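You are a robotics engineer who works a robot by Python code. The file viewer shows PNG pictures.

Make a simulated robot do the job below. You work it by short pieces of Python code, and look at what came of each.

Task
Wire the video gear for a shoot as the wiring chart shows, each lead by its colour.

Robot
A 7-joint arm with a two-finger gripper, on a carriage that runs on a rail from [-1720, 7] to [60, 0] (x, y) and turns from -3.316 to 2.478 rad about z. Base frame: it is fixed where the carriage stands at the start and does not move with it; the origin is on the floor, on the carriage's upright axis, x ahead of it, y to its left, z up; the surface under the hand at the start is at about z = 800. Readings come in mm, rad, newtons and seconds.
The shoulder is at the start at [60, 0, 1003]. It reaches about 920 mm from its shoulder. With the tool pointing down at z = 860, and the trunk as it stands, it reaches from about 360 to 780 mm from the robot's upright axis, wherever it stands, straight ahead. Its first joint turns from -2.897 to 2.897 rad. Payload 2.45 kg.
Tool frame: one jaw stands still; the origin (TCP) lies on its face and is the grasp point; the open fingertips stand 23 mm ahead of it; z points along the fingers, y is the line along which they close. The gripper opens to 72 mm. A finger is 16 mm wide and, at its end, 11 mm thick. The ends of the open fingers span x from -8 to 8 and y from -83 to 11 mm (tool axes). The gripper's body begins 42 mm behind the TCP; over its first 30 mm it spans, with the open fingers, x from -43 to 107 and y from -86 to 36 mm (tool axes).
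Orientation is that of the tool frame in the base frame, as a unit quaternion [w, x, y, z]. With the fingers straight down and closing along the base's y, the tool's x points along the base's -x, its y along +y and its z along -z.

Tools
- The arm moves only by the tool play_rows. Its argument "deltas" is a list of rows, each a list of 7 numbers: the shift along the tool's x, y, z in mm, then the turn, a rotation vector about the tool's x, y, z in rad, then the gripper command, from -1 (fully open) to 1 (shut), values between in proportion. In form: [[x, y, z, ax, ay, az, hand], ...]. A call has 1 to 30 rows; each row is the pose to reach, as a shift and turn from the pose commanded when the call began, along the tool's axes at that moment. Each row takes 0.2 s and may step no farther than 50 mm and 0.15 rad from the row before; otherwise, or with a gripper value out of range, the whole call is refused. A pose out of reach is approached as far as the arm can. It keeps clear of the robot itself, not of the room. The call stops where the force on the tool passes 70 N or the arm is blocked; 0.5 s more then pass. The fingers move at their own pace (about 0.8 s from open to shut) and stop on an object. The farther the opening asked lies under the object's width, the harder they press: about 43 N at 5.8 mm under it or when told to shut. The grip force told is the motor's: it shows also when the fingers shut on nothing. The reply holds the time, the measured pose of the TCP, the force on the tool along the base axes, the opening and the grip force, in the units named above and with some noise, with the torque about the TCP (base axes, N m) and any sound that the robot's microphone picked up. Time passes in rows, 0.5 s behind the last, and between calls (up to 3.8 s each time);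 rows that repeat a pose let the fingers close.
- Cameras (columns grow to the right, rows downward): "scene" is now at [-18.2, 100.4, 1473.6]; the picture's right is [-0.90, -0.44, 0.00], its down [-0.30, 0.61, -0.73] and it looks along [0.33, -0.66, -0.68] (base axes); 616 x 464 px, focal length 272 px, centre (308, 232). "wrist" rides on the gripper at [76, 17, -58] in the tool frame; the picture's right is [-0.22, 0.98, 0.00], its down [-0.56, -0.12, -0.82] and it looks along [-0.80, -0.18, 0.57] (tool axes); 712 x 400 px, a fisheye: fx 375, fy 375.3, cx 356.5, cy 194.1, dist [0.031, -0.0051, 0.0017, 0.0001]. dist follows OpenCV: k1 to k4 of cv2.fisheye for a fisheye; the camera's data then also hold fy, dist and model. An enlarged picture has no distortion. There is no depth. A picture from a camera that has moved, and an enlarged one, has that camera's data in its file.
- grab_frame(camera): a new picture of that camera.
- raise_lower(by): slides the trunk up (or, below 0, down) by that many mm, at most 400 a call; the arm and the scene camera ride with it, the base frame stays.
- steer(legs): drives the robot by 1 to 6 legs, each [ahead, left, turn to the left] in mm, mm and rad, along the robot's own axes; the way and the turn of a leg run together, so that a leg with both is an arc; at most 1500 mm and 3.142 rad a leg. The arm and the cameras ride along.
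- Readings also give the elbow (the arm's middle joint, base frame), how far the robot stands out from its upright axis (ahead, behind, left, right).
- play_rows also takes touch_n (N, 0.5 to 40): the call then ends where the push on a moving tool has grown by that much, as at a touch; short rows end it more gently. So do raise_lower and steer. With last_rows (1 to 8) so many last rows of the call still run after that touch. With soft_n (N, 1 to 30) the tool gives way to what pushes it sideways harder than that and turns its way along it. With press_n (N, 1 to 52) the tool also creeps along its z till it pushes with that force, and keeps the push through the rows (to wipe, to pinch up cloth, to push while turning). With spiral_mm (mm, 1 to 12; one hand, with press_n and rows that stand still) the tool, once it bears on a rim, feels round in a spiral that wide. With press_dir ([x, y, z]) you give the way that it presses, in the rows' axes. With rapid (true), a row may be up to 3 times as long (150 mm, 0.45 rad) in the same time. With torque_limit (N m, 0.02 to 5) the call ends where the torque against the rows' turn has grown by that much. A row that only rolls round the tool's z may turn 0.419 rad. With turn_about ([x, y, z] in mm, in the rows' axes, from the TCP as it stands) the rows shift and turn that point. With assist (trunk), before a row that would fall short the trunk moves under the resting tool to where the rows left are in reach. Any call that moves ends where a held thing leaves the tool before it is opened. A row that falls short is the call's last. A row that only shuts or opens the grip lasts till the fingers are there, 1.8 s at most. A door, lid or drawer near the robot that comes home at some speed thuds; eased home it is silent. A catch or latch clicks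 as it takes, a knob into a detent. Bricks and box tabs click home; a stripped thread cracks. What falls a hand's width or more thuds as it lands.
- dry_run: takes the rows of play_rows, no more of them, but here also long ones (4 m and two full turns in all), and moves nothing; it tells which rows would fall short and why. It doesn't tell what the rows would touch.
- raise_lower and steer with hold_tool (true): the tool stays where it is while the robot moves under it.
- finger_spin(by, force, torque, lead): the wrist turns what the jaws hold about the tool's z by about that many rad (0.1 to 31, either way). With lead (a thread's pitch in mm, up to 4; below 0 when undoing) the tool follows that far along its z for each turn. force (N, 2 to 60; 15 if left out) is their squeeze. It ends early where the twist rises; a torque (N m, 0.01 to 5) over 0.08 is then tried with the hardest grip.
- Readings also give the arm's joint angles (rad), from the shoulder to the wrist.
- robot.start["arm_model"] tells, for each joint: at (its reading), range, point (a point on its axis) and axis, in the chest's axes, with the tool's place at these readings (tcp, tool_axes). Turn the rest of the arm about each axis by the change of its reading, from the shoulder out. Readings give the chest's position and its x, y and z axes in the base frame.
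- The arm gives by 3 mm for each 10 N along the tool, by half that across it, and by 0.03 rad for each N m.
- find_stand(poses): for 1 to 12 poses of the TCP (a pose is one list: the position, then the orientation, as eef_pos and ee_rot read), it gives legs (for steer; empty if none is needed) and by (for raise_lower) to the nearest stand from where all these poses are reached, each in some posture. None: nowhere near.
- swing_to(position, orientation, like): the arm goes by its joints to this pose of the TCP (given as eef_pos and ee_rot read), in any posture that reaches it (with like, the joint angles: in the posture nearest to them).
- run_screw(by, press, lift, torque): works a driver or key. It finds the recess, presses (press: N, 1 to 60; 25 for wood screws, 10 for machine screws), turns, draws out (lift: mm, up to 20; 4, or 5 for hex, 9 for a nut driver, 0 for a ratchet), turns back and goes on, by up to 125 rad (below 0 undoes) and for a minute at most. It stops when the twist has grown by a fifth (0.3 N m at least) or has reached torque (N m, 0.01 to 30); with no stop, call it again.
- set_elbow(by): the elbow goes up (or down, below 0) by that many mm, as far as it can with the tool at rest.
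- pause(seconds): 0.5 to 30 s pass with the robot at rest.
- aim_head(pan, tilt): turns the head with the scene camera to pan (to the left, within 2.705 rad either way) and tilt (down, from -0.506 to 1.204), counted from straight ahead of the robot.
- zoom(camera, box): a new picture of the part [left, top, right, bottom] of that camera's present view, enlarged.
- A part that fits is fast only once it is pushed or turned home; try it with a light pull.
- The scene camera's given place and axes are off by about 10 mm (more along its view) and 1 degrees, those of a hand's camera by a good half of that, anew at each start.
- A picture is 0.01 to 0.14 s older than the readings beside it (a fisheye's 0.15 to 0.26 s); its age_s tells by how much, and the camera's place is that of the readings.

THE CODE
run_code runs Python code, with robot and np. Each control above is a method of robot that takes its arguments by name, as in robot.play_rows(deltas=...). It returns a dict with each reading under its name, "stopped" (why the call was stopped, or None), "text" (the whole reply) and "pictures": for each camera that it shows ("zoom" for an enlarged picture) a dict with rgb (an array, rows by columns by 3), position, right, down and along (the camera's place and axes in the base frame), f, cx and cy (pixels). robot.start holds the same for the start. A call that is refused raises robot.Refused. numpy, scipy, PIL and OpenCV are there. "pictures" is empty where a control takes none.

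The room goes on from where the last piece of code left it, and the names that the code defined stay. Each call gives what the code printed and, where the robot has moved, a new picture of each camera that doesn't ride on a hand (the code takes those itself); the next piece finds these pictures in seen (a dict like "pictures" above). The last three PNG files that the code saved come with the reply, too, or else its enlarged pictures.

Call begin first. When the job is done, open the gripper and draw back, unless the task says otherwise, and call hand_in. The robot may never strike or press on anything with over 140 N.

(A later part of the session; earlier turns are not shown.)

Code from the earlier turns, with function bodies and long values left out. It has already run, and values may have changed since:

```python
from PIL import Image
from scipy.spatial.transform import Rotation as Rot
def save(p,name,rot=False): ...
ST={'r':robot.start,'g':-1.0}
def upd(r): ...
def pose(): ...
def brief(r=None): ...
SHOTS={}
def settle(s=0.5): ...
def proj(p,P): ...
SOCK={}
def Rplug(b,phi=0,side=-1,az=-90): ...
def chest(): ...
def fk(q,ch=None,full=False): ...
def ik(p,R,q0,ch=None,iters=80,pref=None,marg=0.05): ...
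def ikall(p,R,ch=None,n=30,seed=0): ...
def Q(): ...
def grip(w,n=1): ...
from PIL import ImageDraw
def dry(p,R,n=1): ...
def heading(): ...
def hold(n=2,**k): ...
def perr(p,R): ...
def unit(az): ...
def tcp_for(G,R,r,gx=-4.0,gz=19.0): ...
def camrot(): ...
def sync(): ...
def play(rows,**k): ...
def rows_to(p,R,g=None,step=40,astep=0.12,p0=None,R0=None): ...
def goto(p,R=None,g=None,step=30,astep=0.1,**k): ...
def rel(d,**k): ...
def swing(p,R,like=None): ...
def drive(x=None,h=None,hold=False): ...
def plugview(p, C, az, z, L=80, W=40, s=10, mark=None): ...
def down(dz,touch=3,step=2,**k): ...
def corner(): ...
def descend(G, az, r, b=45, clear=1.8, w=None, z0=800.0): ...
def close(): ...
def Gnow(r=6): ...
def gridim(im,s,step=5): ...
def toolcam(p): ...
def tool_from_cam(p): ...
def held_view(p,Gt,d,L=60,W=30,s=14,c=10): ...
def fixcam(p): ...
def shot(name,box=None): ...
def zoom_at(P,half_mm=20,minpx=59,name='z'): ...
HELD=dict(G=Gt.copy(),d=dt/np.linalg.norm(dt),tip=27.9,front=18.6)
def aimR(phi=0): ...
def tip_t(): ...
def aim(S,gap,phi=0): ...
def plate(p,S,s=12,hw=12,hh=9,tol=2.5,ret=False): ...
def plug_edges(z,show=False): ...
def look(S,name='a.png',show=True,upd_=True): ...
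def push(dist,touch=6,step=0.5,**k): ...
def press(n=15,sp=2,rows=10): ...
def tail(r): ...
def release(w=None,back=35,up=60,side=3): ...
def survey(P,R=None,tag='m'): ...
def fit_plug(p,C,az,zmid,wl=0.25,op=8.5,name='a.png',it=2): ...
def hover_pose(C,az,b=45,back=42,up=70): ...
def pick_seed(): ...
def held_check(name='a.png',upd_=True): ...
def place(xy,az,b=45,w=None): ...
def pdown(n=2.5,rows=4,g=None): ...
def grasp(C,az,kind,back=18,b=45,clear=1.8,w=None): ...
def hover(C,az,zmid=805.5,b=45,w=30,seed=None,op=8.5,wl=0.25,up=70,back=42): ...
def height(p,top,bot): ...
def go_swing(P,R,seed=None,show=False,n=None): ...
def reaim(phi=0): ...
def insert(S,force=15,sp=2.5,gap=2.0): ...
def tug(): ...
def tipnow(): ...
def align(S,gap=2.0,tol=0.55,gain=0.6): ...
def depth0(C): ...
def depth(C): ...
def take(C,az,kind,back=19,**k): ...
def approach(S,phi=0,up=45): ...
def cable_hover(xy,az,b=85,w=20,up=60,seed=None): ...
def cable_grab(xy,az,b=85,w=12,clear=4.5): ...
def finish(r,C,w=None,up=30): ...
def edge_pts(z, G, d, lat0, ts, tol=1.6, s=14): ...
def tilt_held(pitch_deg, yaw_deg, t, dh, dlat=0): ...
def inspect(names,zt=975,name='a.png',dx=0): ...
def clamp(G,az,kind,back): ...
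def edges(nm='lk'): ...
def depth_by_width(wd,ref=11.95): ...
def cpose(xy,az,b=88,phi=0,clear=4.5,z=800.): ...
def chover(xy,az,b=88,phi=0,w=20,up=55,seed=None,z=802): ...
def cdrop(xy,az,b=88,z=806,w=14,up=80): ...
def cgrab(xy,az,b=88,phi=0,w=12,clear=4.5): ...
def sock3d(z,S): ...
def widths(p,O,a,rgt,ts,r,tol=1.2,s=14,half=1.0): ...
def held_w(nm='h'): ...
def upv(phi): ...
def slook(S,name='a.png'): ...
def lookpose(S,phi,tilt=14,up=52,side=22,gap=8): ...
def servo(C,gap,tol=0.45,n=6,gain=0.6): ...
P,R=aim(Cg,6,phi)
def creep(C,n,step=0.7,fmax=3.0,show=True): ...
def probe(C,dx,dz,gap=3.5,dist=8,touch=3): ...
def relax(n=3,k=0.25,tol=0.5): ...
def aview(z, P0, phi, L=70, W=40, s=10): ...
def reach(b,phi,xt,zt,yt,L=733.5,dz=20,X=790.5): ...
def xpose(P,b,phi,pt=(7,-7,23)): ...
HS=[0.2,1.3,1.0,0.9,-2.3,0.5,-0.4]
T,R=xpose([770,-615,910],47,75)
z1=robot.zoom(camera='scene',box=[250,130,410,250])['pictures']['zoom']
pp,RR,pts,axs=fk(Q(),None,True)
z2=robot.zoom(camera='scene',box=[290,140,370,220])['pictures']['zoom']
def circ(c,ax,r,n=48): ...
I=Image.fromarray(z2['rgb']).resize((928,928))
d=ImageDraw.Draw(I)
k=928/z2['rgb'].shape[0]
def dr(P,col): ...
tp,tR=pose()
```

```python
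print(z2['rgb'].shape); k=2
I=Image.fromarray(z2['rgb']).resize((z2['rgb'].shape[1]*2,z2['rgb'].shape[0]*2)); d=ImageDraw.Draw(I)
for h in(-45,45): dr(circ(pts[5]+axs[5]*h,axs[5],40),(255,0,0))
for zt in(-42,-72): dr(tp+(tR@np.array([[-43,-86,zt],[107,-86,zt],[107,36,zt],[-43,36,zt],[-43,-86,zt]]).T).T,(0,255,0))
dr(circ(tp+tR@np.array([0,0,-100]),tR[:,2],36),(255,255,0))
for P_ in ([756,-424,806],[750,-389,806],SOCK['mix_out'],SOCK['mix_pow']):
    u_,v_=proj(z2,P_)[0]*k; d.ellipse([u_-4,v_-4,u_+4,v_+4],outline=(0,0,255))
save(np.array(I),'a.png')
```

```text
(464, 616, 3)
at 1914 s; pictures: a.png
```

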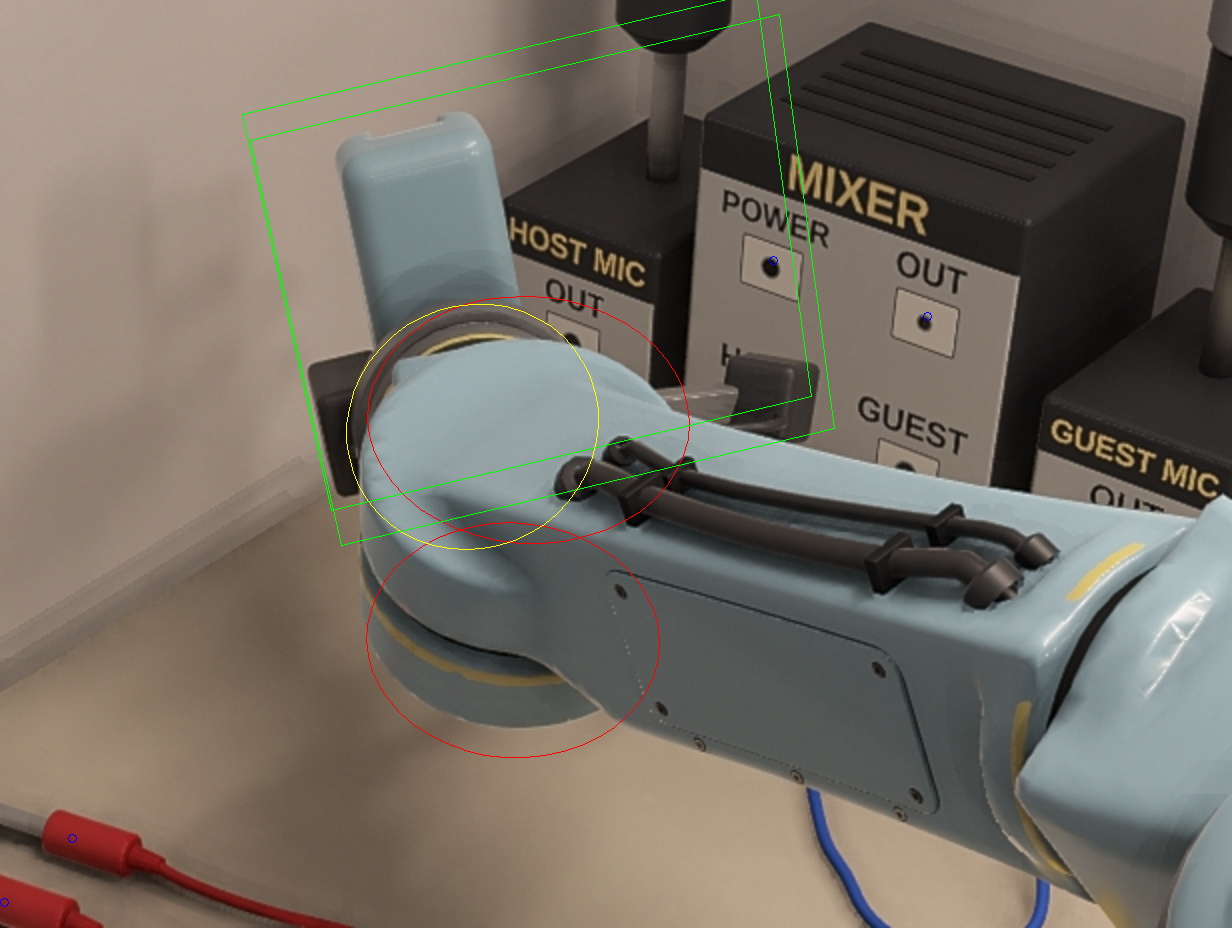

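```python
def xnow(pt=(7,-7,23)):
    p=shot('p'); return p['tp']+p['tR']@np.array(pt,float)
def wlow():
    pp,RR,pts,axs=fk(Q(),None,True); a=abs(axs[5][2]); return pts[5][2]-40*a-41*np.sqrt(1-a*a)
T,R=xpose([785,-640,865],47,75); r=goto(T,R,step=8,touch_n=3); print(xnow(),Q(),wlow())
r=down(20,2.5,1.5); print(r['stopped'],xnow(),Q(),wlow())
if not r['stopped']:
    r=down(18,2.5,0.8); print(r['stopped'],xnow(),Q(),wlow(),r['ft_force'],r['moment'])
r=hold(3); print(r['mean force'],r['moment'])
z1=robot.zoom(camera='scene',box=[270,140,410,245])['pictures']['zoom']; save(z1,'a.png'); save(shot('w'),'b.png')
```

```text
[ 783.33 -640.14  864.67] [ 0.2   1.4   1.    0.76 -2.8   0.49 -0.13] 844.540169773921
None [ 784.33 -640.61  843.62] [ 0.19  1.42  0.96  0.75 -2.85  0.48 -0.05] 824.2829010815447
None [ 785.62 -640.5   828.66] [ 0.09  1.36  0.56  0.73 -2.88  0.41  0.4 ] 803.2211867196738 [0.5, -0.8, 0.3] [0.0, -0.02, -0.02]
[0.16, -0.19, 0.01] [-0.01, -0.05, -0.04]
at 1926 s; pictures: scene, a.png, b.png
```

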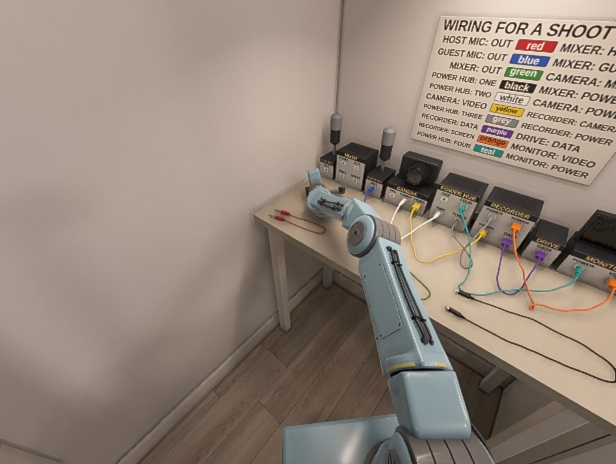

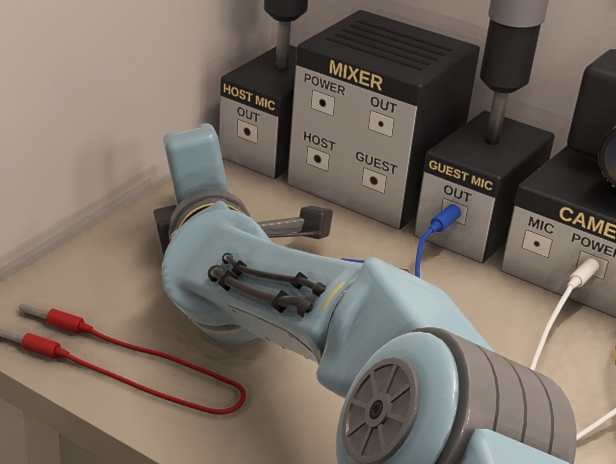

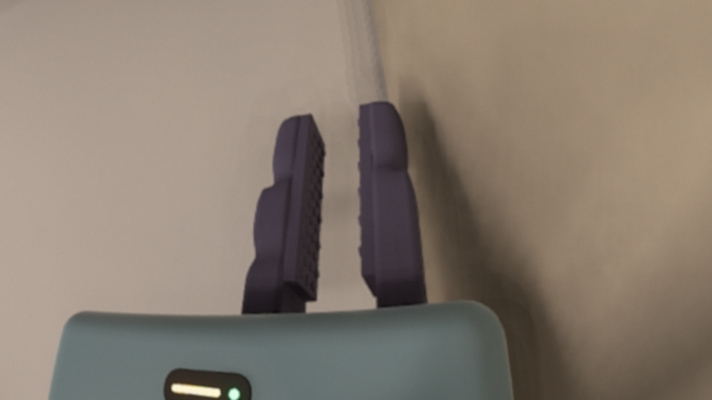

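```python
T,R=xpose([790,-650,842],47,76); r=goto(T,R,step=5,touch_n=3); print(xnow(),Q(),wlow())
for y in (-660,-666,-670,-673,-676,-679):
    T,R=xpose([790,y,840],47,76); print(y,dry(T,R)[:150]); r=goto(T,R,step=2,touch_n=3); settle(); print('   ',xnow(),Q(),'%.0f'%wlow(),[l for l in tail(r) if 'short' in l])
    if any('short' in l for l in tail(r)): break
save(shot('w'),'b.png'); Ch=slook(SOCK['host']+[1,-2,0])
```

```text
[ 788.81 -651.75  842.83] [ 0.07  1.38  0.53  0.62 -2.76  0.34  0.36] 817.6487877011448
-660 every row is in reach
    [ 791.   -660.29  840.62] [ 0.04  1.42  0.5   0.52 -2.68  0.27  0.33] 815 []
-666 every row is in reach
    [ 790.89 -665.9   839.77] [ 0.03  1.45  0.48  0.44 -2.6   0.21  0.3 ] 814 []
-670 every row is in reach
    [ 789.62 -670.86  840.31] [ 0.01  1.48  0.4   0.36 -2.44  0.15  0.24] 815 []
-673 every row is in reach
    [ 789.28 -673.65  840.48] [-0.02  1.52  0.28  0.27 -2.19  0.1   0.14] 816 []
-676 every row is in reach
    [ 787.71 -676.06  840.58] [-0.03  1.55  0.15  0.2  -1.68  0.06 -0.23] 817 []
-679 would fall short: row 1 (row 1: the arm is stretched; short by 5.0 mm and 0.0 rad; no clear posture reaches the last pose from here; with assist the r
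    [ 787.71 -676.06  840.63] [-0.03  1.55  0.15  0.2  -1.68  0.06 -0.23] 817 ['out of reach, approached as far as the arm can: row 2 (row 2: the arm is stretched; short by 4.0 mm and 0.0 rad)']
code170:7: RuntimeWarning: invalid value encountered in scalar divide
  sc=o[3]-abs(o[1]/o[2]-1.333)-0.5*abs(size(o)-1)
code170:7: RuntimeWarning: divide by zero encountered in scalar divide
  sc=o[3]-abs(o[1]/o[2]-1.333)-0.5*abs(size(o)-1)
code170:11: RuntimeWarning: divide by zero encountered in divide
  C=c+(o[0]-c)/size(o); o=plate(z,C,tol=1.5)
code7:19: RuntimeWarning: invalid value encountered in matmul
  c,R=camRT(p); X=(np.atleast_2d(P)-c)@R
code170:12: RuntimeWarning: invalid value encountered in scalar divide
  C=c+(o[0]-c)/size(o); LASTQ[0]=o[3] if abs(o[1]/o[2]-1.333)<0.04 else 0
socket-S [ inf -inf  inf] [0. 0. 0.] Q 0
at 1937 s; pictures: scene, b.png, a.png
```

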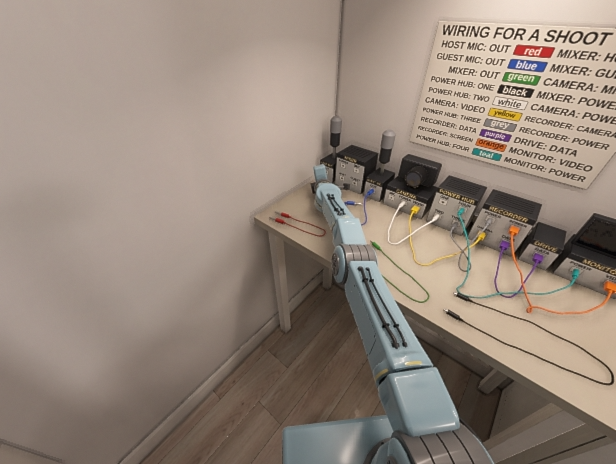

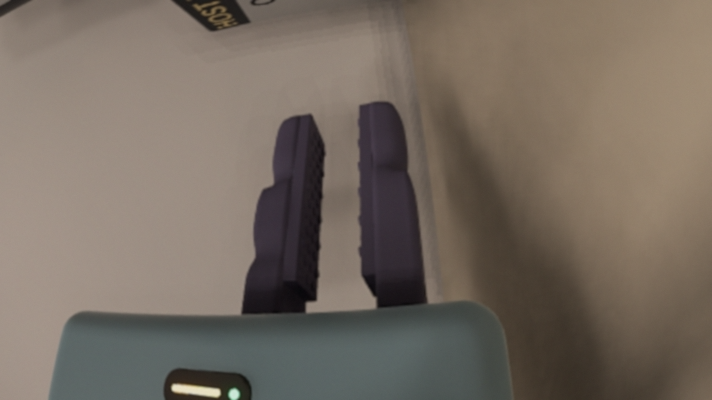

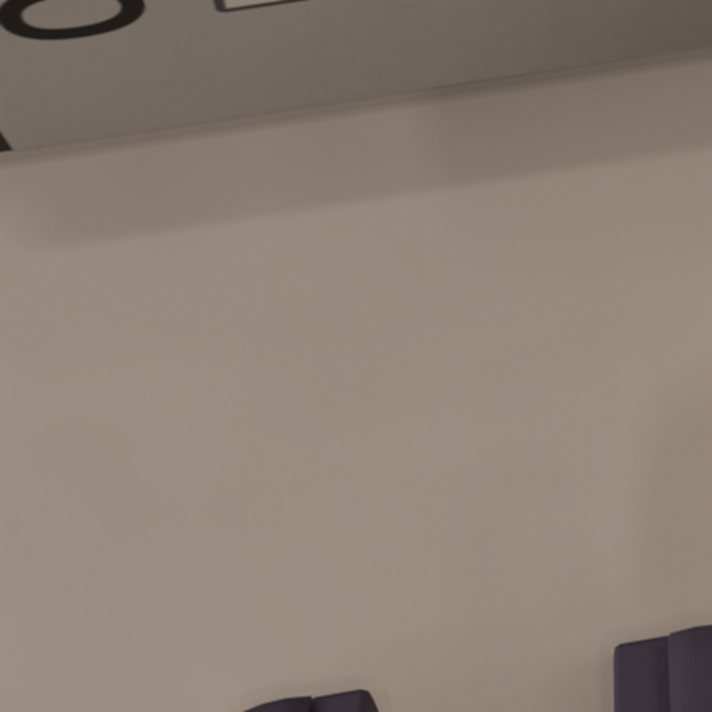

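```python
Hs=[]
for (P_,b_) in [([765,-686,840],38),([755,-698,842],36),([750,-690,850],32)]:
    T,R=xpose(P_,b_,74); r=goto(T,R,step=5,astep=0.04,touch_n=3); settle(); print(xnow(),Q(),'%.0f'%wlow(),shot('p')['position'])
    Hs.append(slook(SOCK['host']+[1,-2,0]))
print(np.array(Hs))
```

```text
STOP stopped in row 3: the force on the tool changed by as much as was asked; the commanded pose now lies on the row's line, as far along as the tool got
[ 789.77 -673.62  827.15] [-0.09  1.51 -0.3   0.28 -2.85  0.03  1.4 ] 813 [ 673.77 -669.61  833.65]
socket-S [ inf -inf  inf] [0. 0. 0.] Q 0
[ 754.8  -698.24  842.1 ] [-0.22  1.54 -1.17  0.42 -2.27 -0.04  1.68] 820 [ 641.57 -673.43  850.93]
socket-S [ 2.83 -0.49  0.2 ] [23.78 17.86  0.29] Q 0.28661670527860983
[ 750.22 -689.85  849.  ] [-0.3   1.57 -1.38  0.53 -2.18 -0.07  1.82] 820 [ 638.99 -657.15  857.49]
socket-S [ 3.26 -0.63  0.07] [23.85 17.86  0.33] Q 0.3314209236291701
[[    inf    -inf     inf]
 [ 793.47 -718.69  840.3 ]
 [ 793.91 -718.83  840.17]]
at 1947 s; pictures: scene, a.png
```

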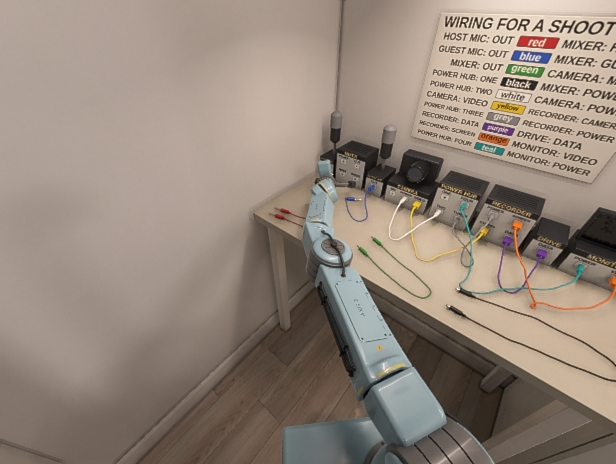

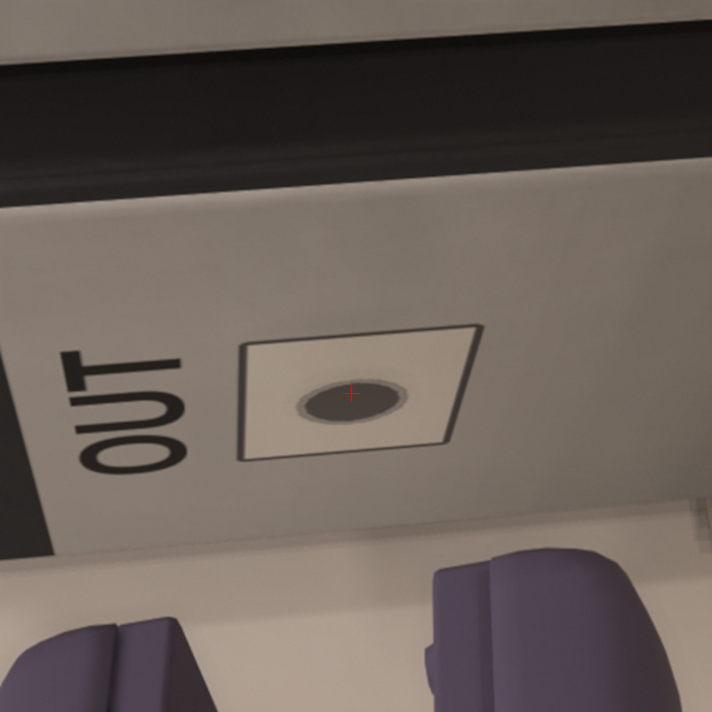

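```python
r=rel([-6,10,25],step=2,touch_n=4); print(xnow(),Q())
r=rel([-25,60,60],step=5,touch_n=4); print(xnow(),Q())
go_swing(np.array([680,-480,950.]),Rplug(47,0,-1,-30),[-0.1,0.9,0,1.3,-2.0,-0.3,-1.2],show=True)
upd(robot.steer(legs=[[0,0,float(-0.75-heading())]])); print(chest()[0],heading())
hh=heading(); r=upd(robot.steer(legs=[[8*float(np.cos(hh)),-8*float(np.sin(hh)),0]])); print(tail(r)); settle(); sync(); print(chest()[0],heading())
```

```text
[ 743.89 -680.56  875.01] [-0.34  1.42 -1.06  0.7  -2.35  0.06  1.58]
[ 718.84 -619.05  934.38] [-0.45  1.1  -0.74  1.14 -2.61  0.31  1.36]
q0 [-0.45  1.1  -0.74  1.14 -2.61  0.31  1.36] q [-0.34  0.74 -0.43  1.29 -2.16 -0.59 -0.58] 0.01 0.0
    [ 711.75 -595.92  929.38] [ 0.51 -0.85 -0.15] [-0.81 -0.53  0.23]
    [ 700.37 -591.49  926.08] [ 0.49 -0.83 -0.28] [-0.69 -0.56  0.46]
    [ 692.07 -580.33  924.11] [ 0.48 -0.78 -0.4 ] [-0.48 -0.62  0.62]
    [ 686.59 -562.91  924.68] [ 0.5  -0.7  -0.52] [-0.2  -0.67  0.72]
    [ 683.34 -539.88  928.77] [ 0.52 -0.6  -0.61] [ 0.11 -0.66  0.74]
    [ 681.48 -511.96  937.09] [ 0.55 -0.48 -0.68] [ 0.4  -0.57  0.72]
    [ 680.   -480.    950.01] [ 0.59 -0.34 -0.73] [ 0.63 -0.37  0.68]
q [-0.34  0.74 -0.42  1.3  -2.17 -0.58 -0.58]
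[ 57.5   0.1 902. ] -0.750743866384696
['ft_force: [0.9, -0.9, 0.9]', 'moment: [0.01, 0.01, 0.0]', 'gripper_width: 13.1', 'gripper_force: 0.1']
[ 57.5   0.1 902. ] -0.7510265349347442
at 1961 s; pictures: scene
```

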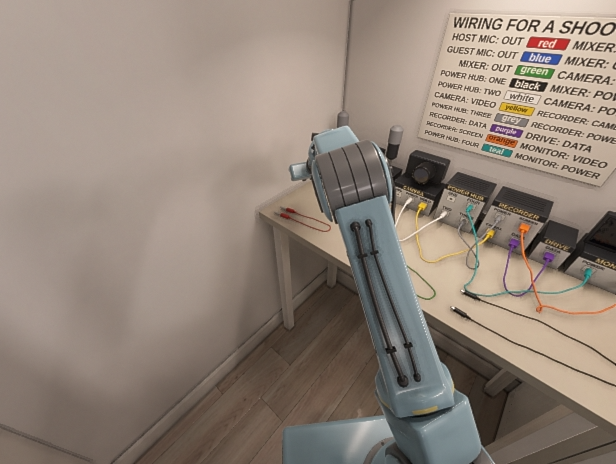

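```python
print(Q())
C,az=hover([750,-389],12,w=22,b=47,zmid=806.7,op=10,seed=[-0.3,1.0,0,1.1,-1.8,-0.9,-1.2],back=48,up=70)
z=SHOTS['z']; a=unit(az); print(widths(z,np.array([C[0],C[1],806.7]),a,np.array([a[1],-a[0],0]),[-10,-5,0,5,10],6.9).T)
```

```text
[-0.34  0.74 -0.42  1.3  -2.17 -0.58 -0.58]
q [-0.14  0.75 -0.15  1.25 -1.93 -1.01 -1.18]
plug centre [ 743.66 -388.97  806.7 ] az 12.0 width 13.8 length 29.5
[[-10.    -5.     0.     5.    10.  ]
 [ 14.04  14.03  14.    13.97  13.95]
 [  0.06   0.07   0.08   0.08   0.07]]
at 1965 s; pictures: scene, a.png
```

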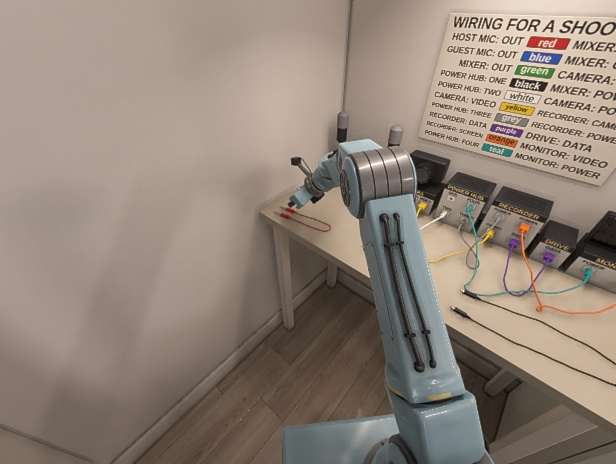

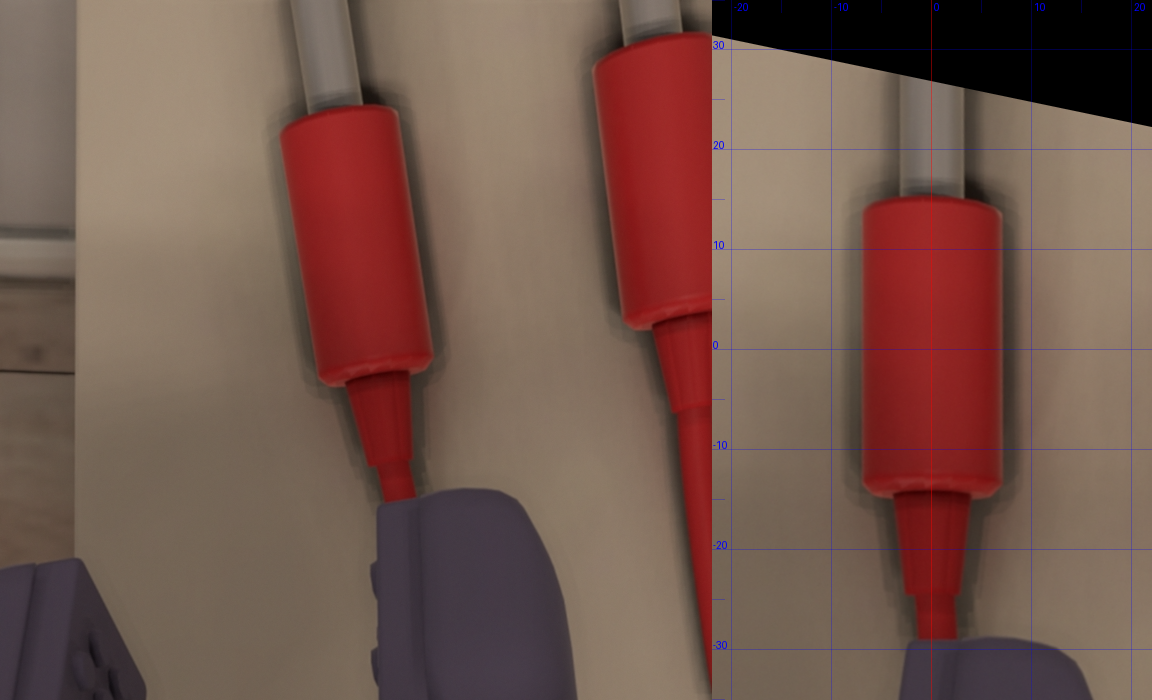

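```python
G=np.array([C[0],C[1],0])+unit(az)*(14.1-43)
R=descend(G,az,3.2,b=47,clear=1.5,w=11.5); rel([0,0,0.8]); settle()
z=zoom_at([C[0]-10,C[1]-2,806],26,name='g'); save(np.hstack([z['rgb'][:700],plugview(z,C-unit(az)*14,az,809,L=50,W=36,s=14)]),'a.png')
tp,tR=z['tp'],z['tR']; print('upper corner along',(tp+tR@np.array([8,0,23])-C)@unit(az),'lat',(tp-C)@unit(az-90),corner())
```

```text
err at 15 up [-0.8   1.1   0.52]
stopped in row 16: the force on the tool changed by as much as was asked; the commanded pose now lies on the row's line, as far along as the tool got corner [ 716.48 -400.32  800.51] aim [ 716.02 -399.65  800.  ] F [-0.1, 0.2, 0.4]
upper corner along -17.986442058076193 lat 5.340274480009444 [ 716.48 -400.32  800.51]
at 1972 s; pictures: scene, a.png
```

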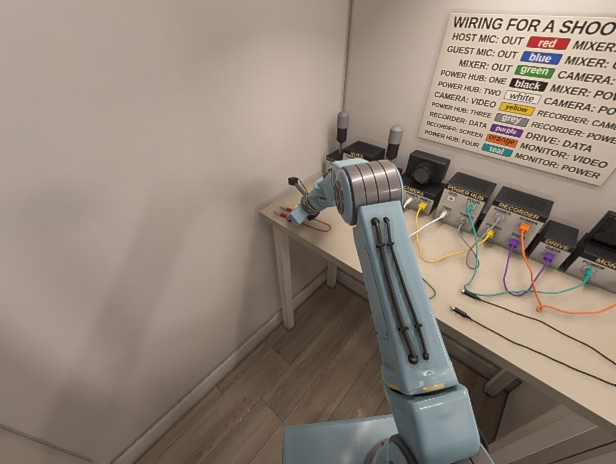

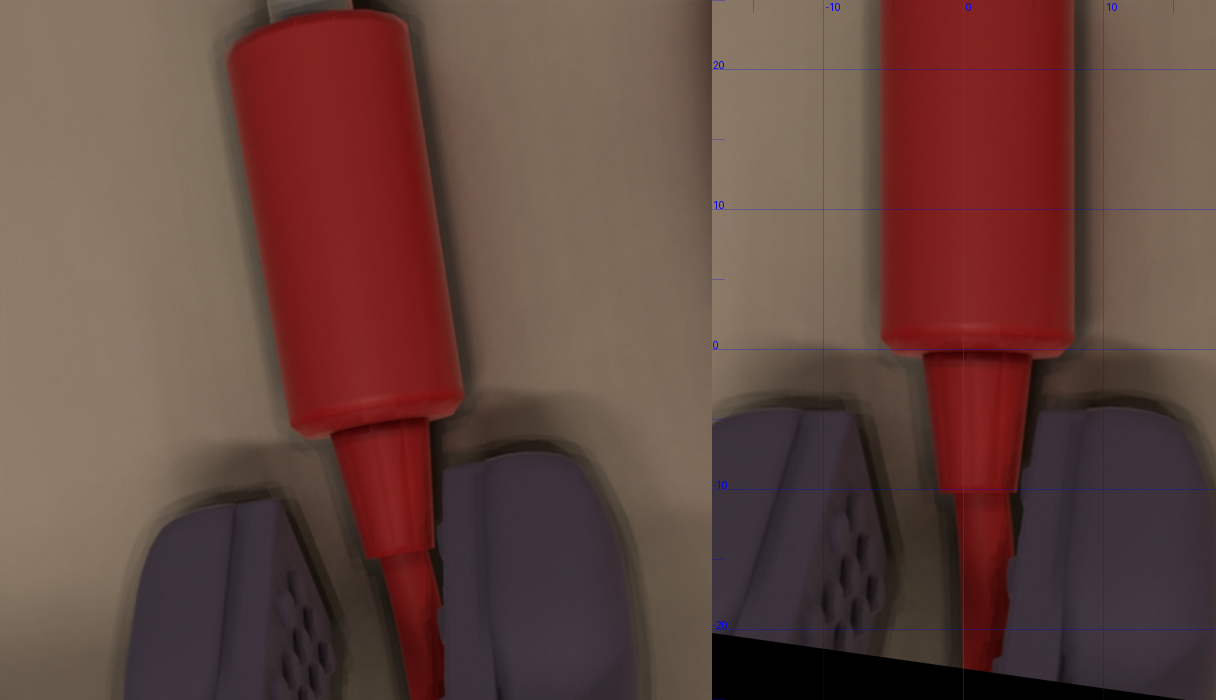

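```python
rel(unit(az)*3.3+unit(az+90)*1.0+[0,0,0.3],step=1.2); settle(); r=pdown(1.5,3); print(corner())
z=zoom_at([C[0]-10,C[1]-2,806],26,name='g'); save(np.hstack([z['rgb'][:700],plugview(z,C-unit(az)*14,az,809,L=50,W=36,s=14)]),'b.png')
r=close(); print(corner())
tp,tR=pose(); Gw=np.array([C[0],C[1],corner()[2]+7.0])-unit(az)*25.9
Gt=tR.T@(Gw-tp); Gt[1]=-r['gripper_width']/2-0.5; d=tR.T@unit(az); d[1]=0; d/=np.linalg.norm(d)
HELD.clear(); HELD.update(G=Gt,d=d,front=40,tip=69.6,r=7.0,kind='jack'); print(HELD)
r=rel([0,0,15],step=3,touch_n=5); settle()
def hcheck(name='h.png',upd_=True):
    settle(); tp,tR=pose(); z=zoom_at(tp+tR@(HELD['G']+HELD['d']*(HELD['front']-16)),30,name='h')
    p=toolcam(z); O=HELD['G']+HELD['front']*HELD['d']
    W=widths(p,O,HELD['d'],np.array([0,1.,0]),[-24,-20,-16,-12,-8,-4],7.0,tol=2.0); print('widths',W[:,1],'lat',W[:,2],plug_edges(z))
    if name: save(np.hstack([z['rgb'][:700],held_view(z,HELD['G'],HELD['d'],L=58.3,W=36,s=12,c=HELD['front']-14)]),name)
    return W
W=hcheck()
```

```text
[ 718.64 -397.92  800.54]
t 1975.6 pos [709.0, -400.0, 822.7] q [-0.039, 0.925, 0.098, 0.366] F [0.4, 0.0, 2.7] M [-0.01, -0.01, -0.03] w 6.4 42.2 stop None
[ 718.68 -397.91  800.45]
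{'G': array([-2.92, -3.7 , 18.17]), 'd': array([0.73, 0.  , 0.68]), 'front': 40, 'tip': 69.6, 'r': 7.0, 'kind': 'jack'}
widths [13.94 13.94 13.83 13.85 13.85 13.86] lat [1.16 1.28 1.34 1.46 1.57 1.69] (np.float64(1.7221524031975204), np.float64(13.889620899618409), np.float64(1.847196947410487))
Traceback (most recent call last):
  File "code201", line 14, in <module>
    W=hcheck()
  File "code201", line 12, in hcheck
    if name: save(np.hstack([z['rgb'][:700],held_view(z,HELD['G'],HELD['d'],L=58.3,W=36,s=12,c=HELD['front']-14)]),name)
                  ~~~~~~~~~^^^^^^^^^^^^^^^^^^^^^^^^^^^^^^^^^^^^^^^^^^^^^^^^^^^^^^^^^^^^^^^^^^^^^^^^^^^^^^^^^^^^^^^
ValueError: all the input array dimensions except for the concatenation axis must match exactly, but along dimension 0, the array at index 0 has size 700 and the array at index 1 has size 699
at 1978 s; pictures: scene, b.png
```

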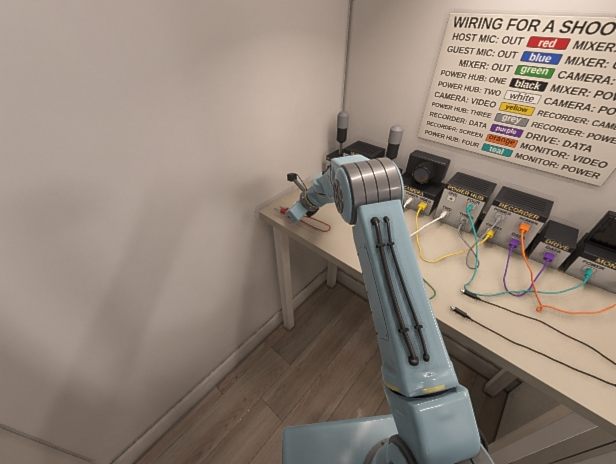

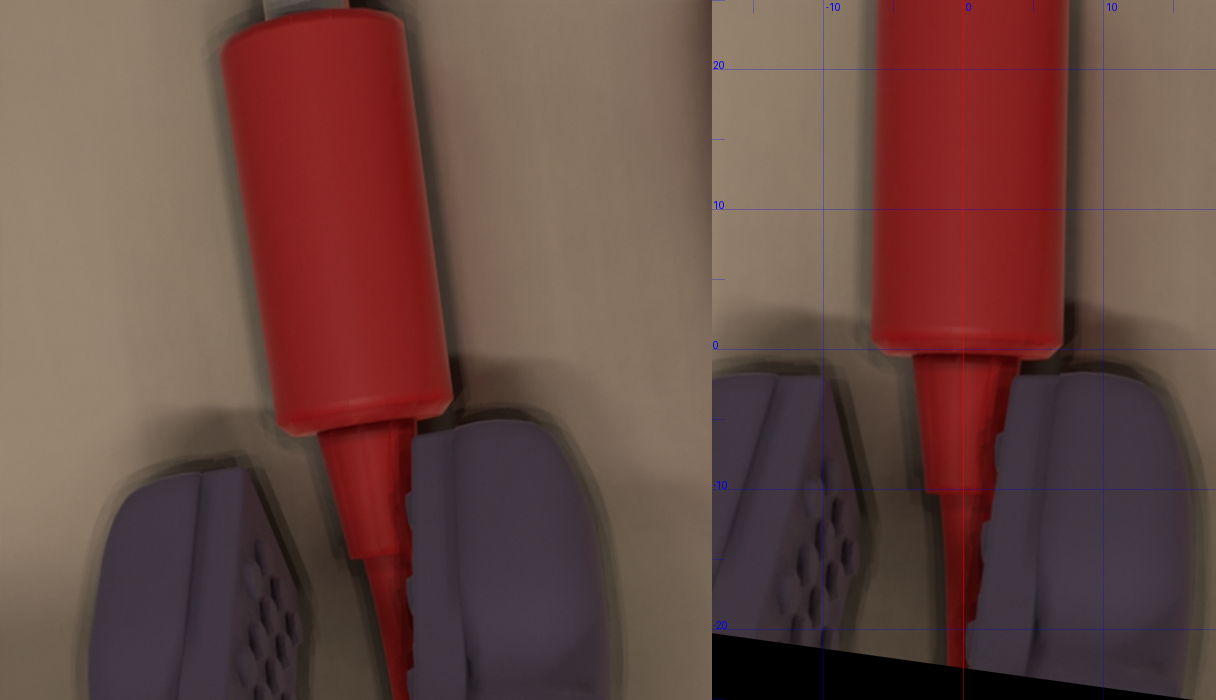

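```python
def hcheck(name='h.png',upd_=True,tol=2.0):
    settle(); tp,tR=pose(); z=zoom_at(tp+tR@(HELD['G']+HELD['d']*(HELD['front']-16)),30,name='h')
    p=toolcam(z); O=HELD['G']+HELD['front']*HELD['d']
    ts=np.array([-24,-20,-16,-12,-8,-4]); ts=ts[ts>12.5-HELD['front']]
    W=widths(p,O,HELD['d'],np.array([0,1.,0]),ts,7.0,tol=tol); cf=np.polyfit(W[:,0],W[:,2],1) if len(ts)>2 else [0,W[:,2].mean()]
    if upd_: tilt_held(0,np.degrees(cf[0]),HELD['front'],0,cf[1])
    e=plug_edges(z); print('widths',W[:,1],'lat %.2f yaw %.2f front %.2f'%(cf[1],np.degrees(cf[0]),e[2]),'w',ST['r']['gripper_width'])
    if upd_: HELD['front']+=e[2]-0.4; HELD['tip']+=e[2]-0.4
    if name: save(np.hstack([z['rgb'][:700],held_view(z,HELD['G'],HELD['d'],L=70,W=40,s=10,c=HELD['front']-14)]),name)
    return W
W=hcheck(None); r=rel([0,0,50],step=6,touch_n=4); W=hcheck(); print(HELD)
z1=robot.zoom(camera='scene',box=[255,170,335,230])['pictures']['zoom']; save(z1,'a.png')
```

```text
widths [13.94 13.94 13.84 13.85 13.84 13.86] lat 1.78 yaw 1.50 front 1.87 w 6.4
widths [13.92 13.92 13.91 13.92 13.92 13.92] lat 0.06 yaw 0.17 front 0.44 w 6.4
{'G': array([-2.91, -3.04, 18.18]), 'd': array([0.73, 0.03, 0.68]), 'front': np.float64(41.513045170393596), 'tip': np.float64(71.11304517039359), 'r': 7.0, 'kind': 'jack'}
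at 1982 s; pictures: scene, h.png, a.png
```

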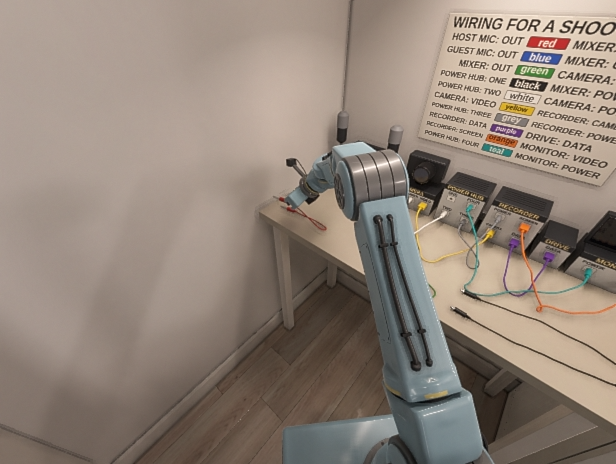

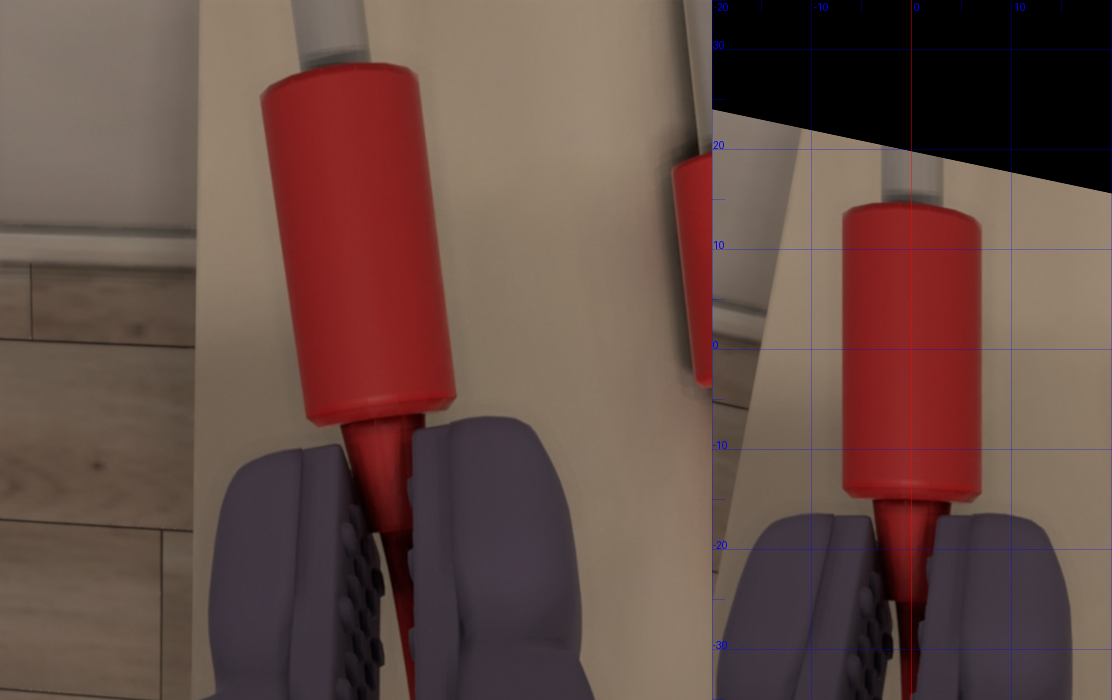

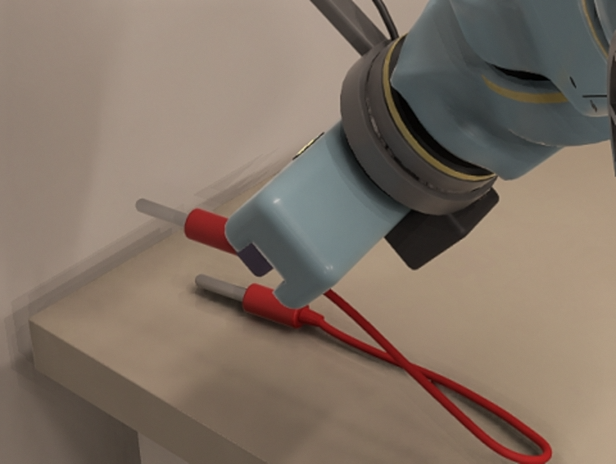

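```python
tilt_held(0,0,0,-2.0)
phi=79; SH=np.array([792.3,-718.2,840.2])
go_swing(np.array([730,-490,910.]),Rplug(47,25,-1,-45),[-0.1,1.0,0,1.2,-0.8,-0.3,-1.6],show=True)
P,R=aim(SH+[-10,0,45],40,phi)
go_swing(P,R,[-0.05,1.2,0,0.9,0.2,-0.3,-1.7],show=True)
W=hcheck(upd_=False)
z1=robot.zoom(camera='scene',box=[255,140,395,245])['pictures']['zoom']; save(z1,'a.png')
```

```text
q0 [-0.15  0.82 -0.13  1.29 -1.87 -0.91 -1.31] q [ 0.35  1.05  0.98  1.15 -1.23  0.58 -2.37] 0.0 0.0
    [ 708.77 -400.2   885.23] [ 0.67  0.14 -0.73] [0.71 0.15 0.68]
    [ 746.66 -413.09  892.11] [ 0.81  0.05 -0.59] [0.59 0.05 0.81]
    [ 767.94 -434.09  901.01] [ 0.87 -0.08 -0.48] [ 0.47 -0.08  0.88]
    [ 773.55 -458.37  906.92] [ 0.87 -0.22 -0.44] [ 0.39 -0.23  0.89]
    [ 766.44 -479.36  908.16] [ 0.83 -0.31 -0.47] [ 0.34 -0.39  0.86]
    [ 750.69 -491.01  907.2 ] [ 0.76 -0.34 -0.56] [ 0.31 -0.56  0.77]
    [ 730. -490.  910.] [ 0.7  -0.26 -0.66] [ 0.31 -0.72  0.62]
refused at 2 3 [ 766.44 -479.36  907.96] [ 0.18  0.97  0.61  1.2  -1.45  0.08 -2.01]
refused at 3 3 [ 730. -490.  910.] [ 0.35  1.05  0.98  1.15 -1.23  0.58 -2.37]
Traceback (most recent call last):
  File "code203", line 3, in <module>
    go_swing(np.array([730,-490,910.]),Rplug(47,25,-1,-45),[-0.1,1.0,0,1.2,-0.8,-0.3,-1.6],show=True)
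    ~~~~~~~~^^^^^^^^^^^^^^^^^^^^^^^^^^^^^^^^^^^^^^^^^^^^^^^^^^^^^^^^^^^^^^^^^^^^^^^^^^^^^^^^^^^^^^^^^
  File "code61", line 9, in go_swing
    try: r=swing(pi,Ri,qi)
           ~~~~~^^^^^^^^^^
  File "code31", line 34, in swing
    r=upd(robot.swing_to(position=[float(x) for x in p],orientation=R2q(R),**k))
          ~~~~~~~~~~~~~~^^^^^^^^^^^^^^^^^^^^^^^^^^^^^^^^^^^^^^^^^^^^^^^^^^^^^^^
Refused: it found no way there; nothing moved
at 1983 s; pictures: scene
```

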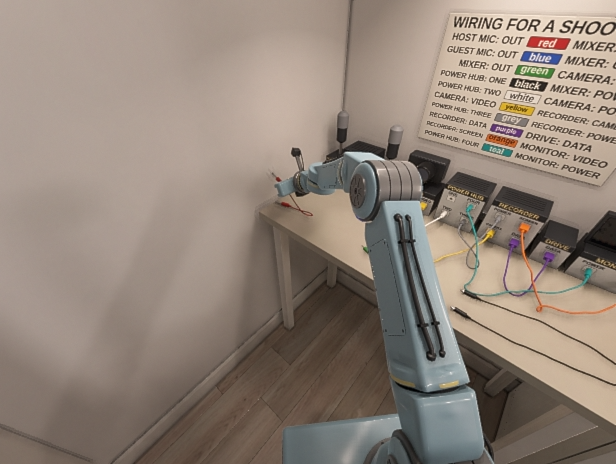

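```python
r=hold(3); brief(); print(r['mean force'],Q()); print('tip by model',tipnow())
save(shot('w'),'b.png')
z1=robot.zoom(camera='scene',box=[255,155,335,215])['pictures']['zoom']; save(z1,'a.png')
```

```text
t 1985.0 pos [768.7, -434.3, 901.2] q [0.011, 0.859, -0.054, 0.509] F [0.3, -0.3, -0.5] M [-0.02, 0.0, 0.01] w 6.4 42.1 stop None
[-0.18, 0.14, -0.22] [-0.01  0.89  0.19  1.24 -1.62 -0.45 -1.65]
tip by model [ 850.38 -443.    909.6 ]
at 1985 s; pictures: scene, b.png, a.png
```

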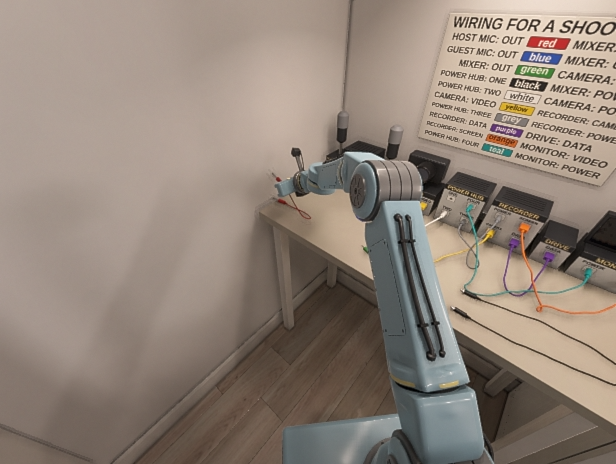

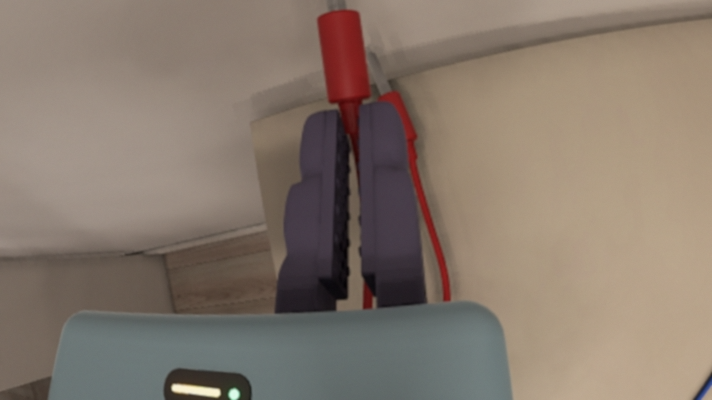

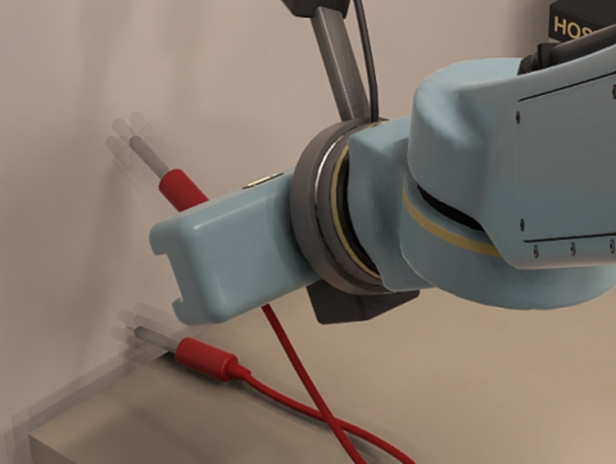

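```python
W=hcheck(None,upd_=False)
r=goto([700,-440,905],step=8,touch_n=4); print(Q())
W=hcheck('h.png',upd_=False)
z1=robot.zoom(camera='scene',box=[255,160,355,235])['pictures']['zoom']; save(z1,'a.png')
P,R=aim(SH+[-10,0,45],40,phi); print(P,R)
# preview of a straight-line way there, by my model
def preview(P,R,n=10):
    p0,R0=pose(); q=Q(); rv=Rot.from_matrix(R0.T@R).as_rotvec()
    for i in range(1,n+1):
        p=p0+(P-p0)*i/n; Ri=R0@Rot.from_rotvec(rv*i/n).as_matrix(); q,e1,e2=ik(p,Ri,q)
        print(q,round(e1,1),'tip',p+Ri@tip_t())
preview(P,R)
```

```text
widths [14.1  14.09 14.13 14.14 14.14 14.14] lat -0.45 yaw -0.20 front 1.06 w 6.4
[ 0.16  0.79  0.31  1.49 -1.44 -0.45 -1.95]
widths [14.24 14.19 14.21 14.22 14.09 14.13] lat -0.49 yaw -0.41 front 1.04 w 6.4
[ 764.73 -596.87  885.22] [[-0.67 -0.19  0.72]
 [-0.73 -0.03 -0.68]
 [ 0.15 -0.98 -0.12]]
[ 0.2   0.83  0.37  1.47 -1.24 -0.44 -2.04] 0.0 tip [ 785.04 -473.    917.19]
[ 0.22  0.87  0.41  1.45 -1.03 -0.45 -2.11] 0.0 tip [ 788.05 -498.29  919.57]
[ 0.22  0.91  0.42  1.42 -0.83 -0.48 -2.15] 0.0 tip [ 789.8  -523.57  920.51]
[ 0.21  0.94  0.41  1.38 -0.64 -0.51 -2.15] 0.0 tip [ 790.43 -548.54  919.92]
[ 0.2   0.98  0.41  1.34 -0.47 -0.54 -2.15] 0.0 tip [ 790.12 -572.93  917.76]
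[ 0.18  1.01  0.4   1.29 -0.3  -0.56 -2.13] 0.0 tip [ 789.08 -596.49  914.03]
[ 0.16  1.05  0.39  1.23 -0.14 -0.57 -2.11] 0.0 tip [ 787.53 -618.97  908.79]
[ 0.13  1.08  0.38  1.15  0.02 -0.57 -2.1 ] 0.0 tip [ 785.71 -640.19  902.14]
[ 0.1   1.12  0.35  1.06  0.19 -0.55 -2.09] 0.0 tip [ 783.89 -659.97  894.22]
[ 0.05  1.16  0.31  0.95  0.39 -0.51 -2.1 ] 0.0 tip [ 782.3 -678.2  885.2]
at 1989 s; pictures: scene, h.png, a.png
```

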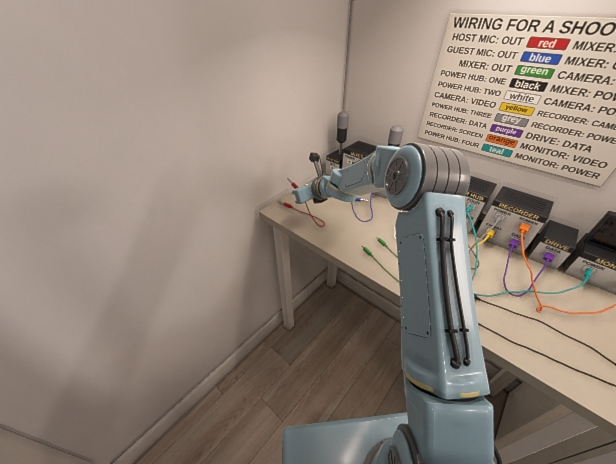

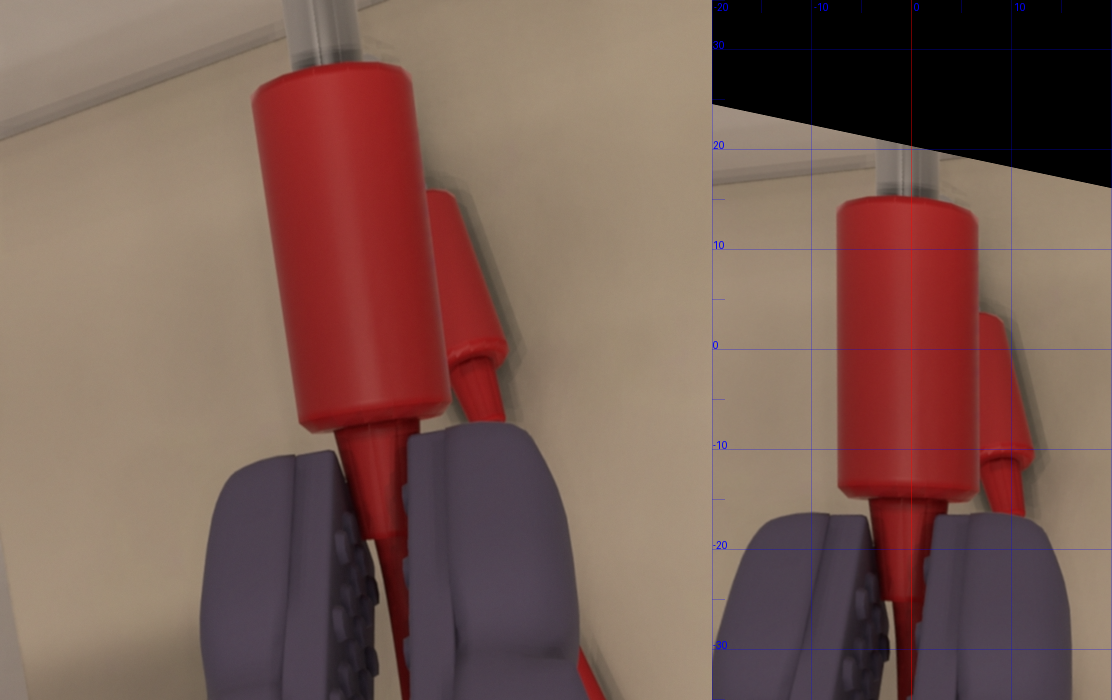

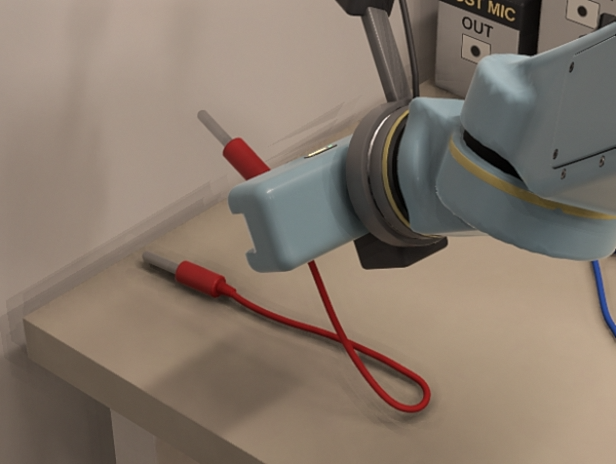

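```python
r=goto(P,R,step=8,astep=0.05,touch_n=4); print(Q(),'%.0f'%wlow())
W=hcheck('h.png'); print(HELD)
z1=robot.zoom(camera='scene',box=[255,140,395,245])['pictures']['zoom']; save(z1,'a.png')
```

```text
[ 0.04  1.16  0.27  0.95  0.38 -0.51 -2.06] 857
widths [14.15 14.15 14.15 14.14 14.14 14.14] lat -0.92 yaw -1.00 front 1.02 w 6.4
{'G': array([-4.29, -3.23, 19.63]), 'd': array([0.73, 0.01, 0.68]), 'front': np.float64(42.13609864866016), 'tip': np.float64(71.73609864866015), 'r': 7.0, 'kind': 'jack'}
at 1998 s; pictures: scene, h.png, a.png
```

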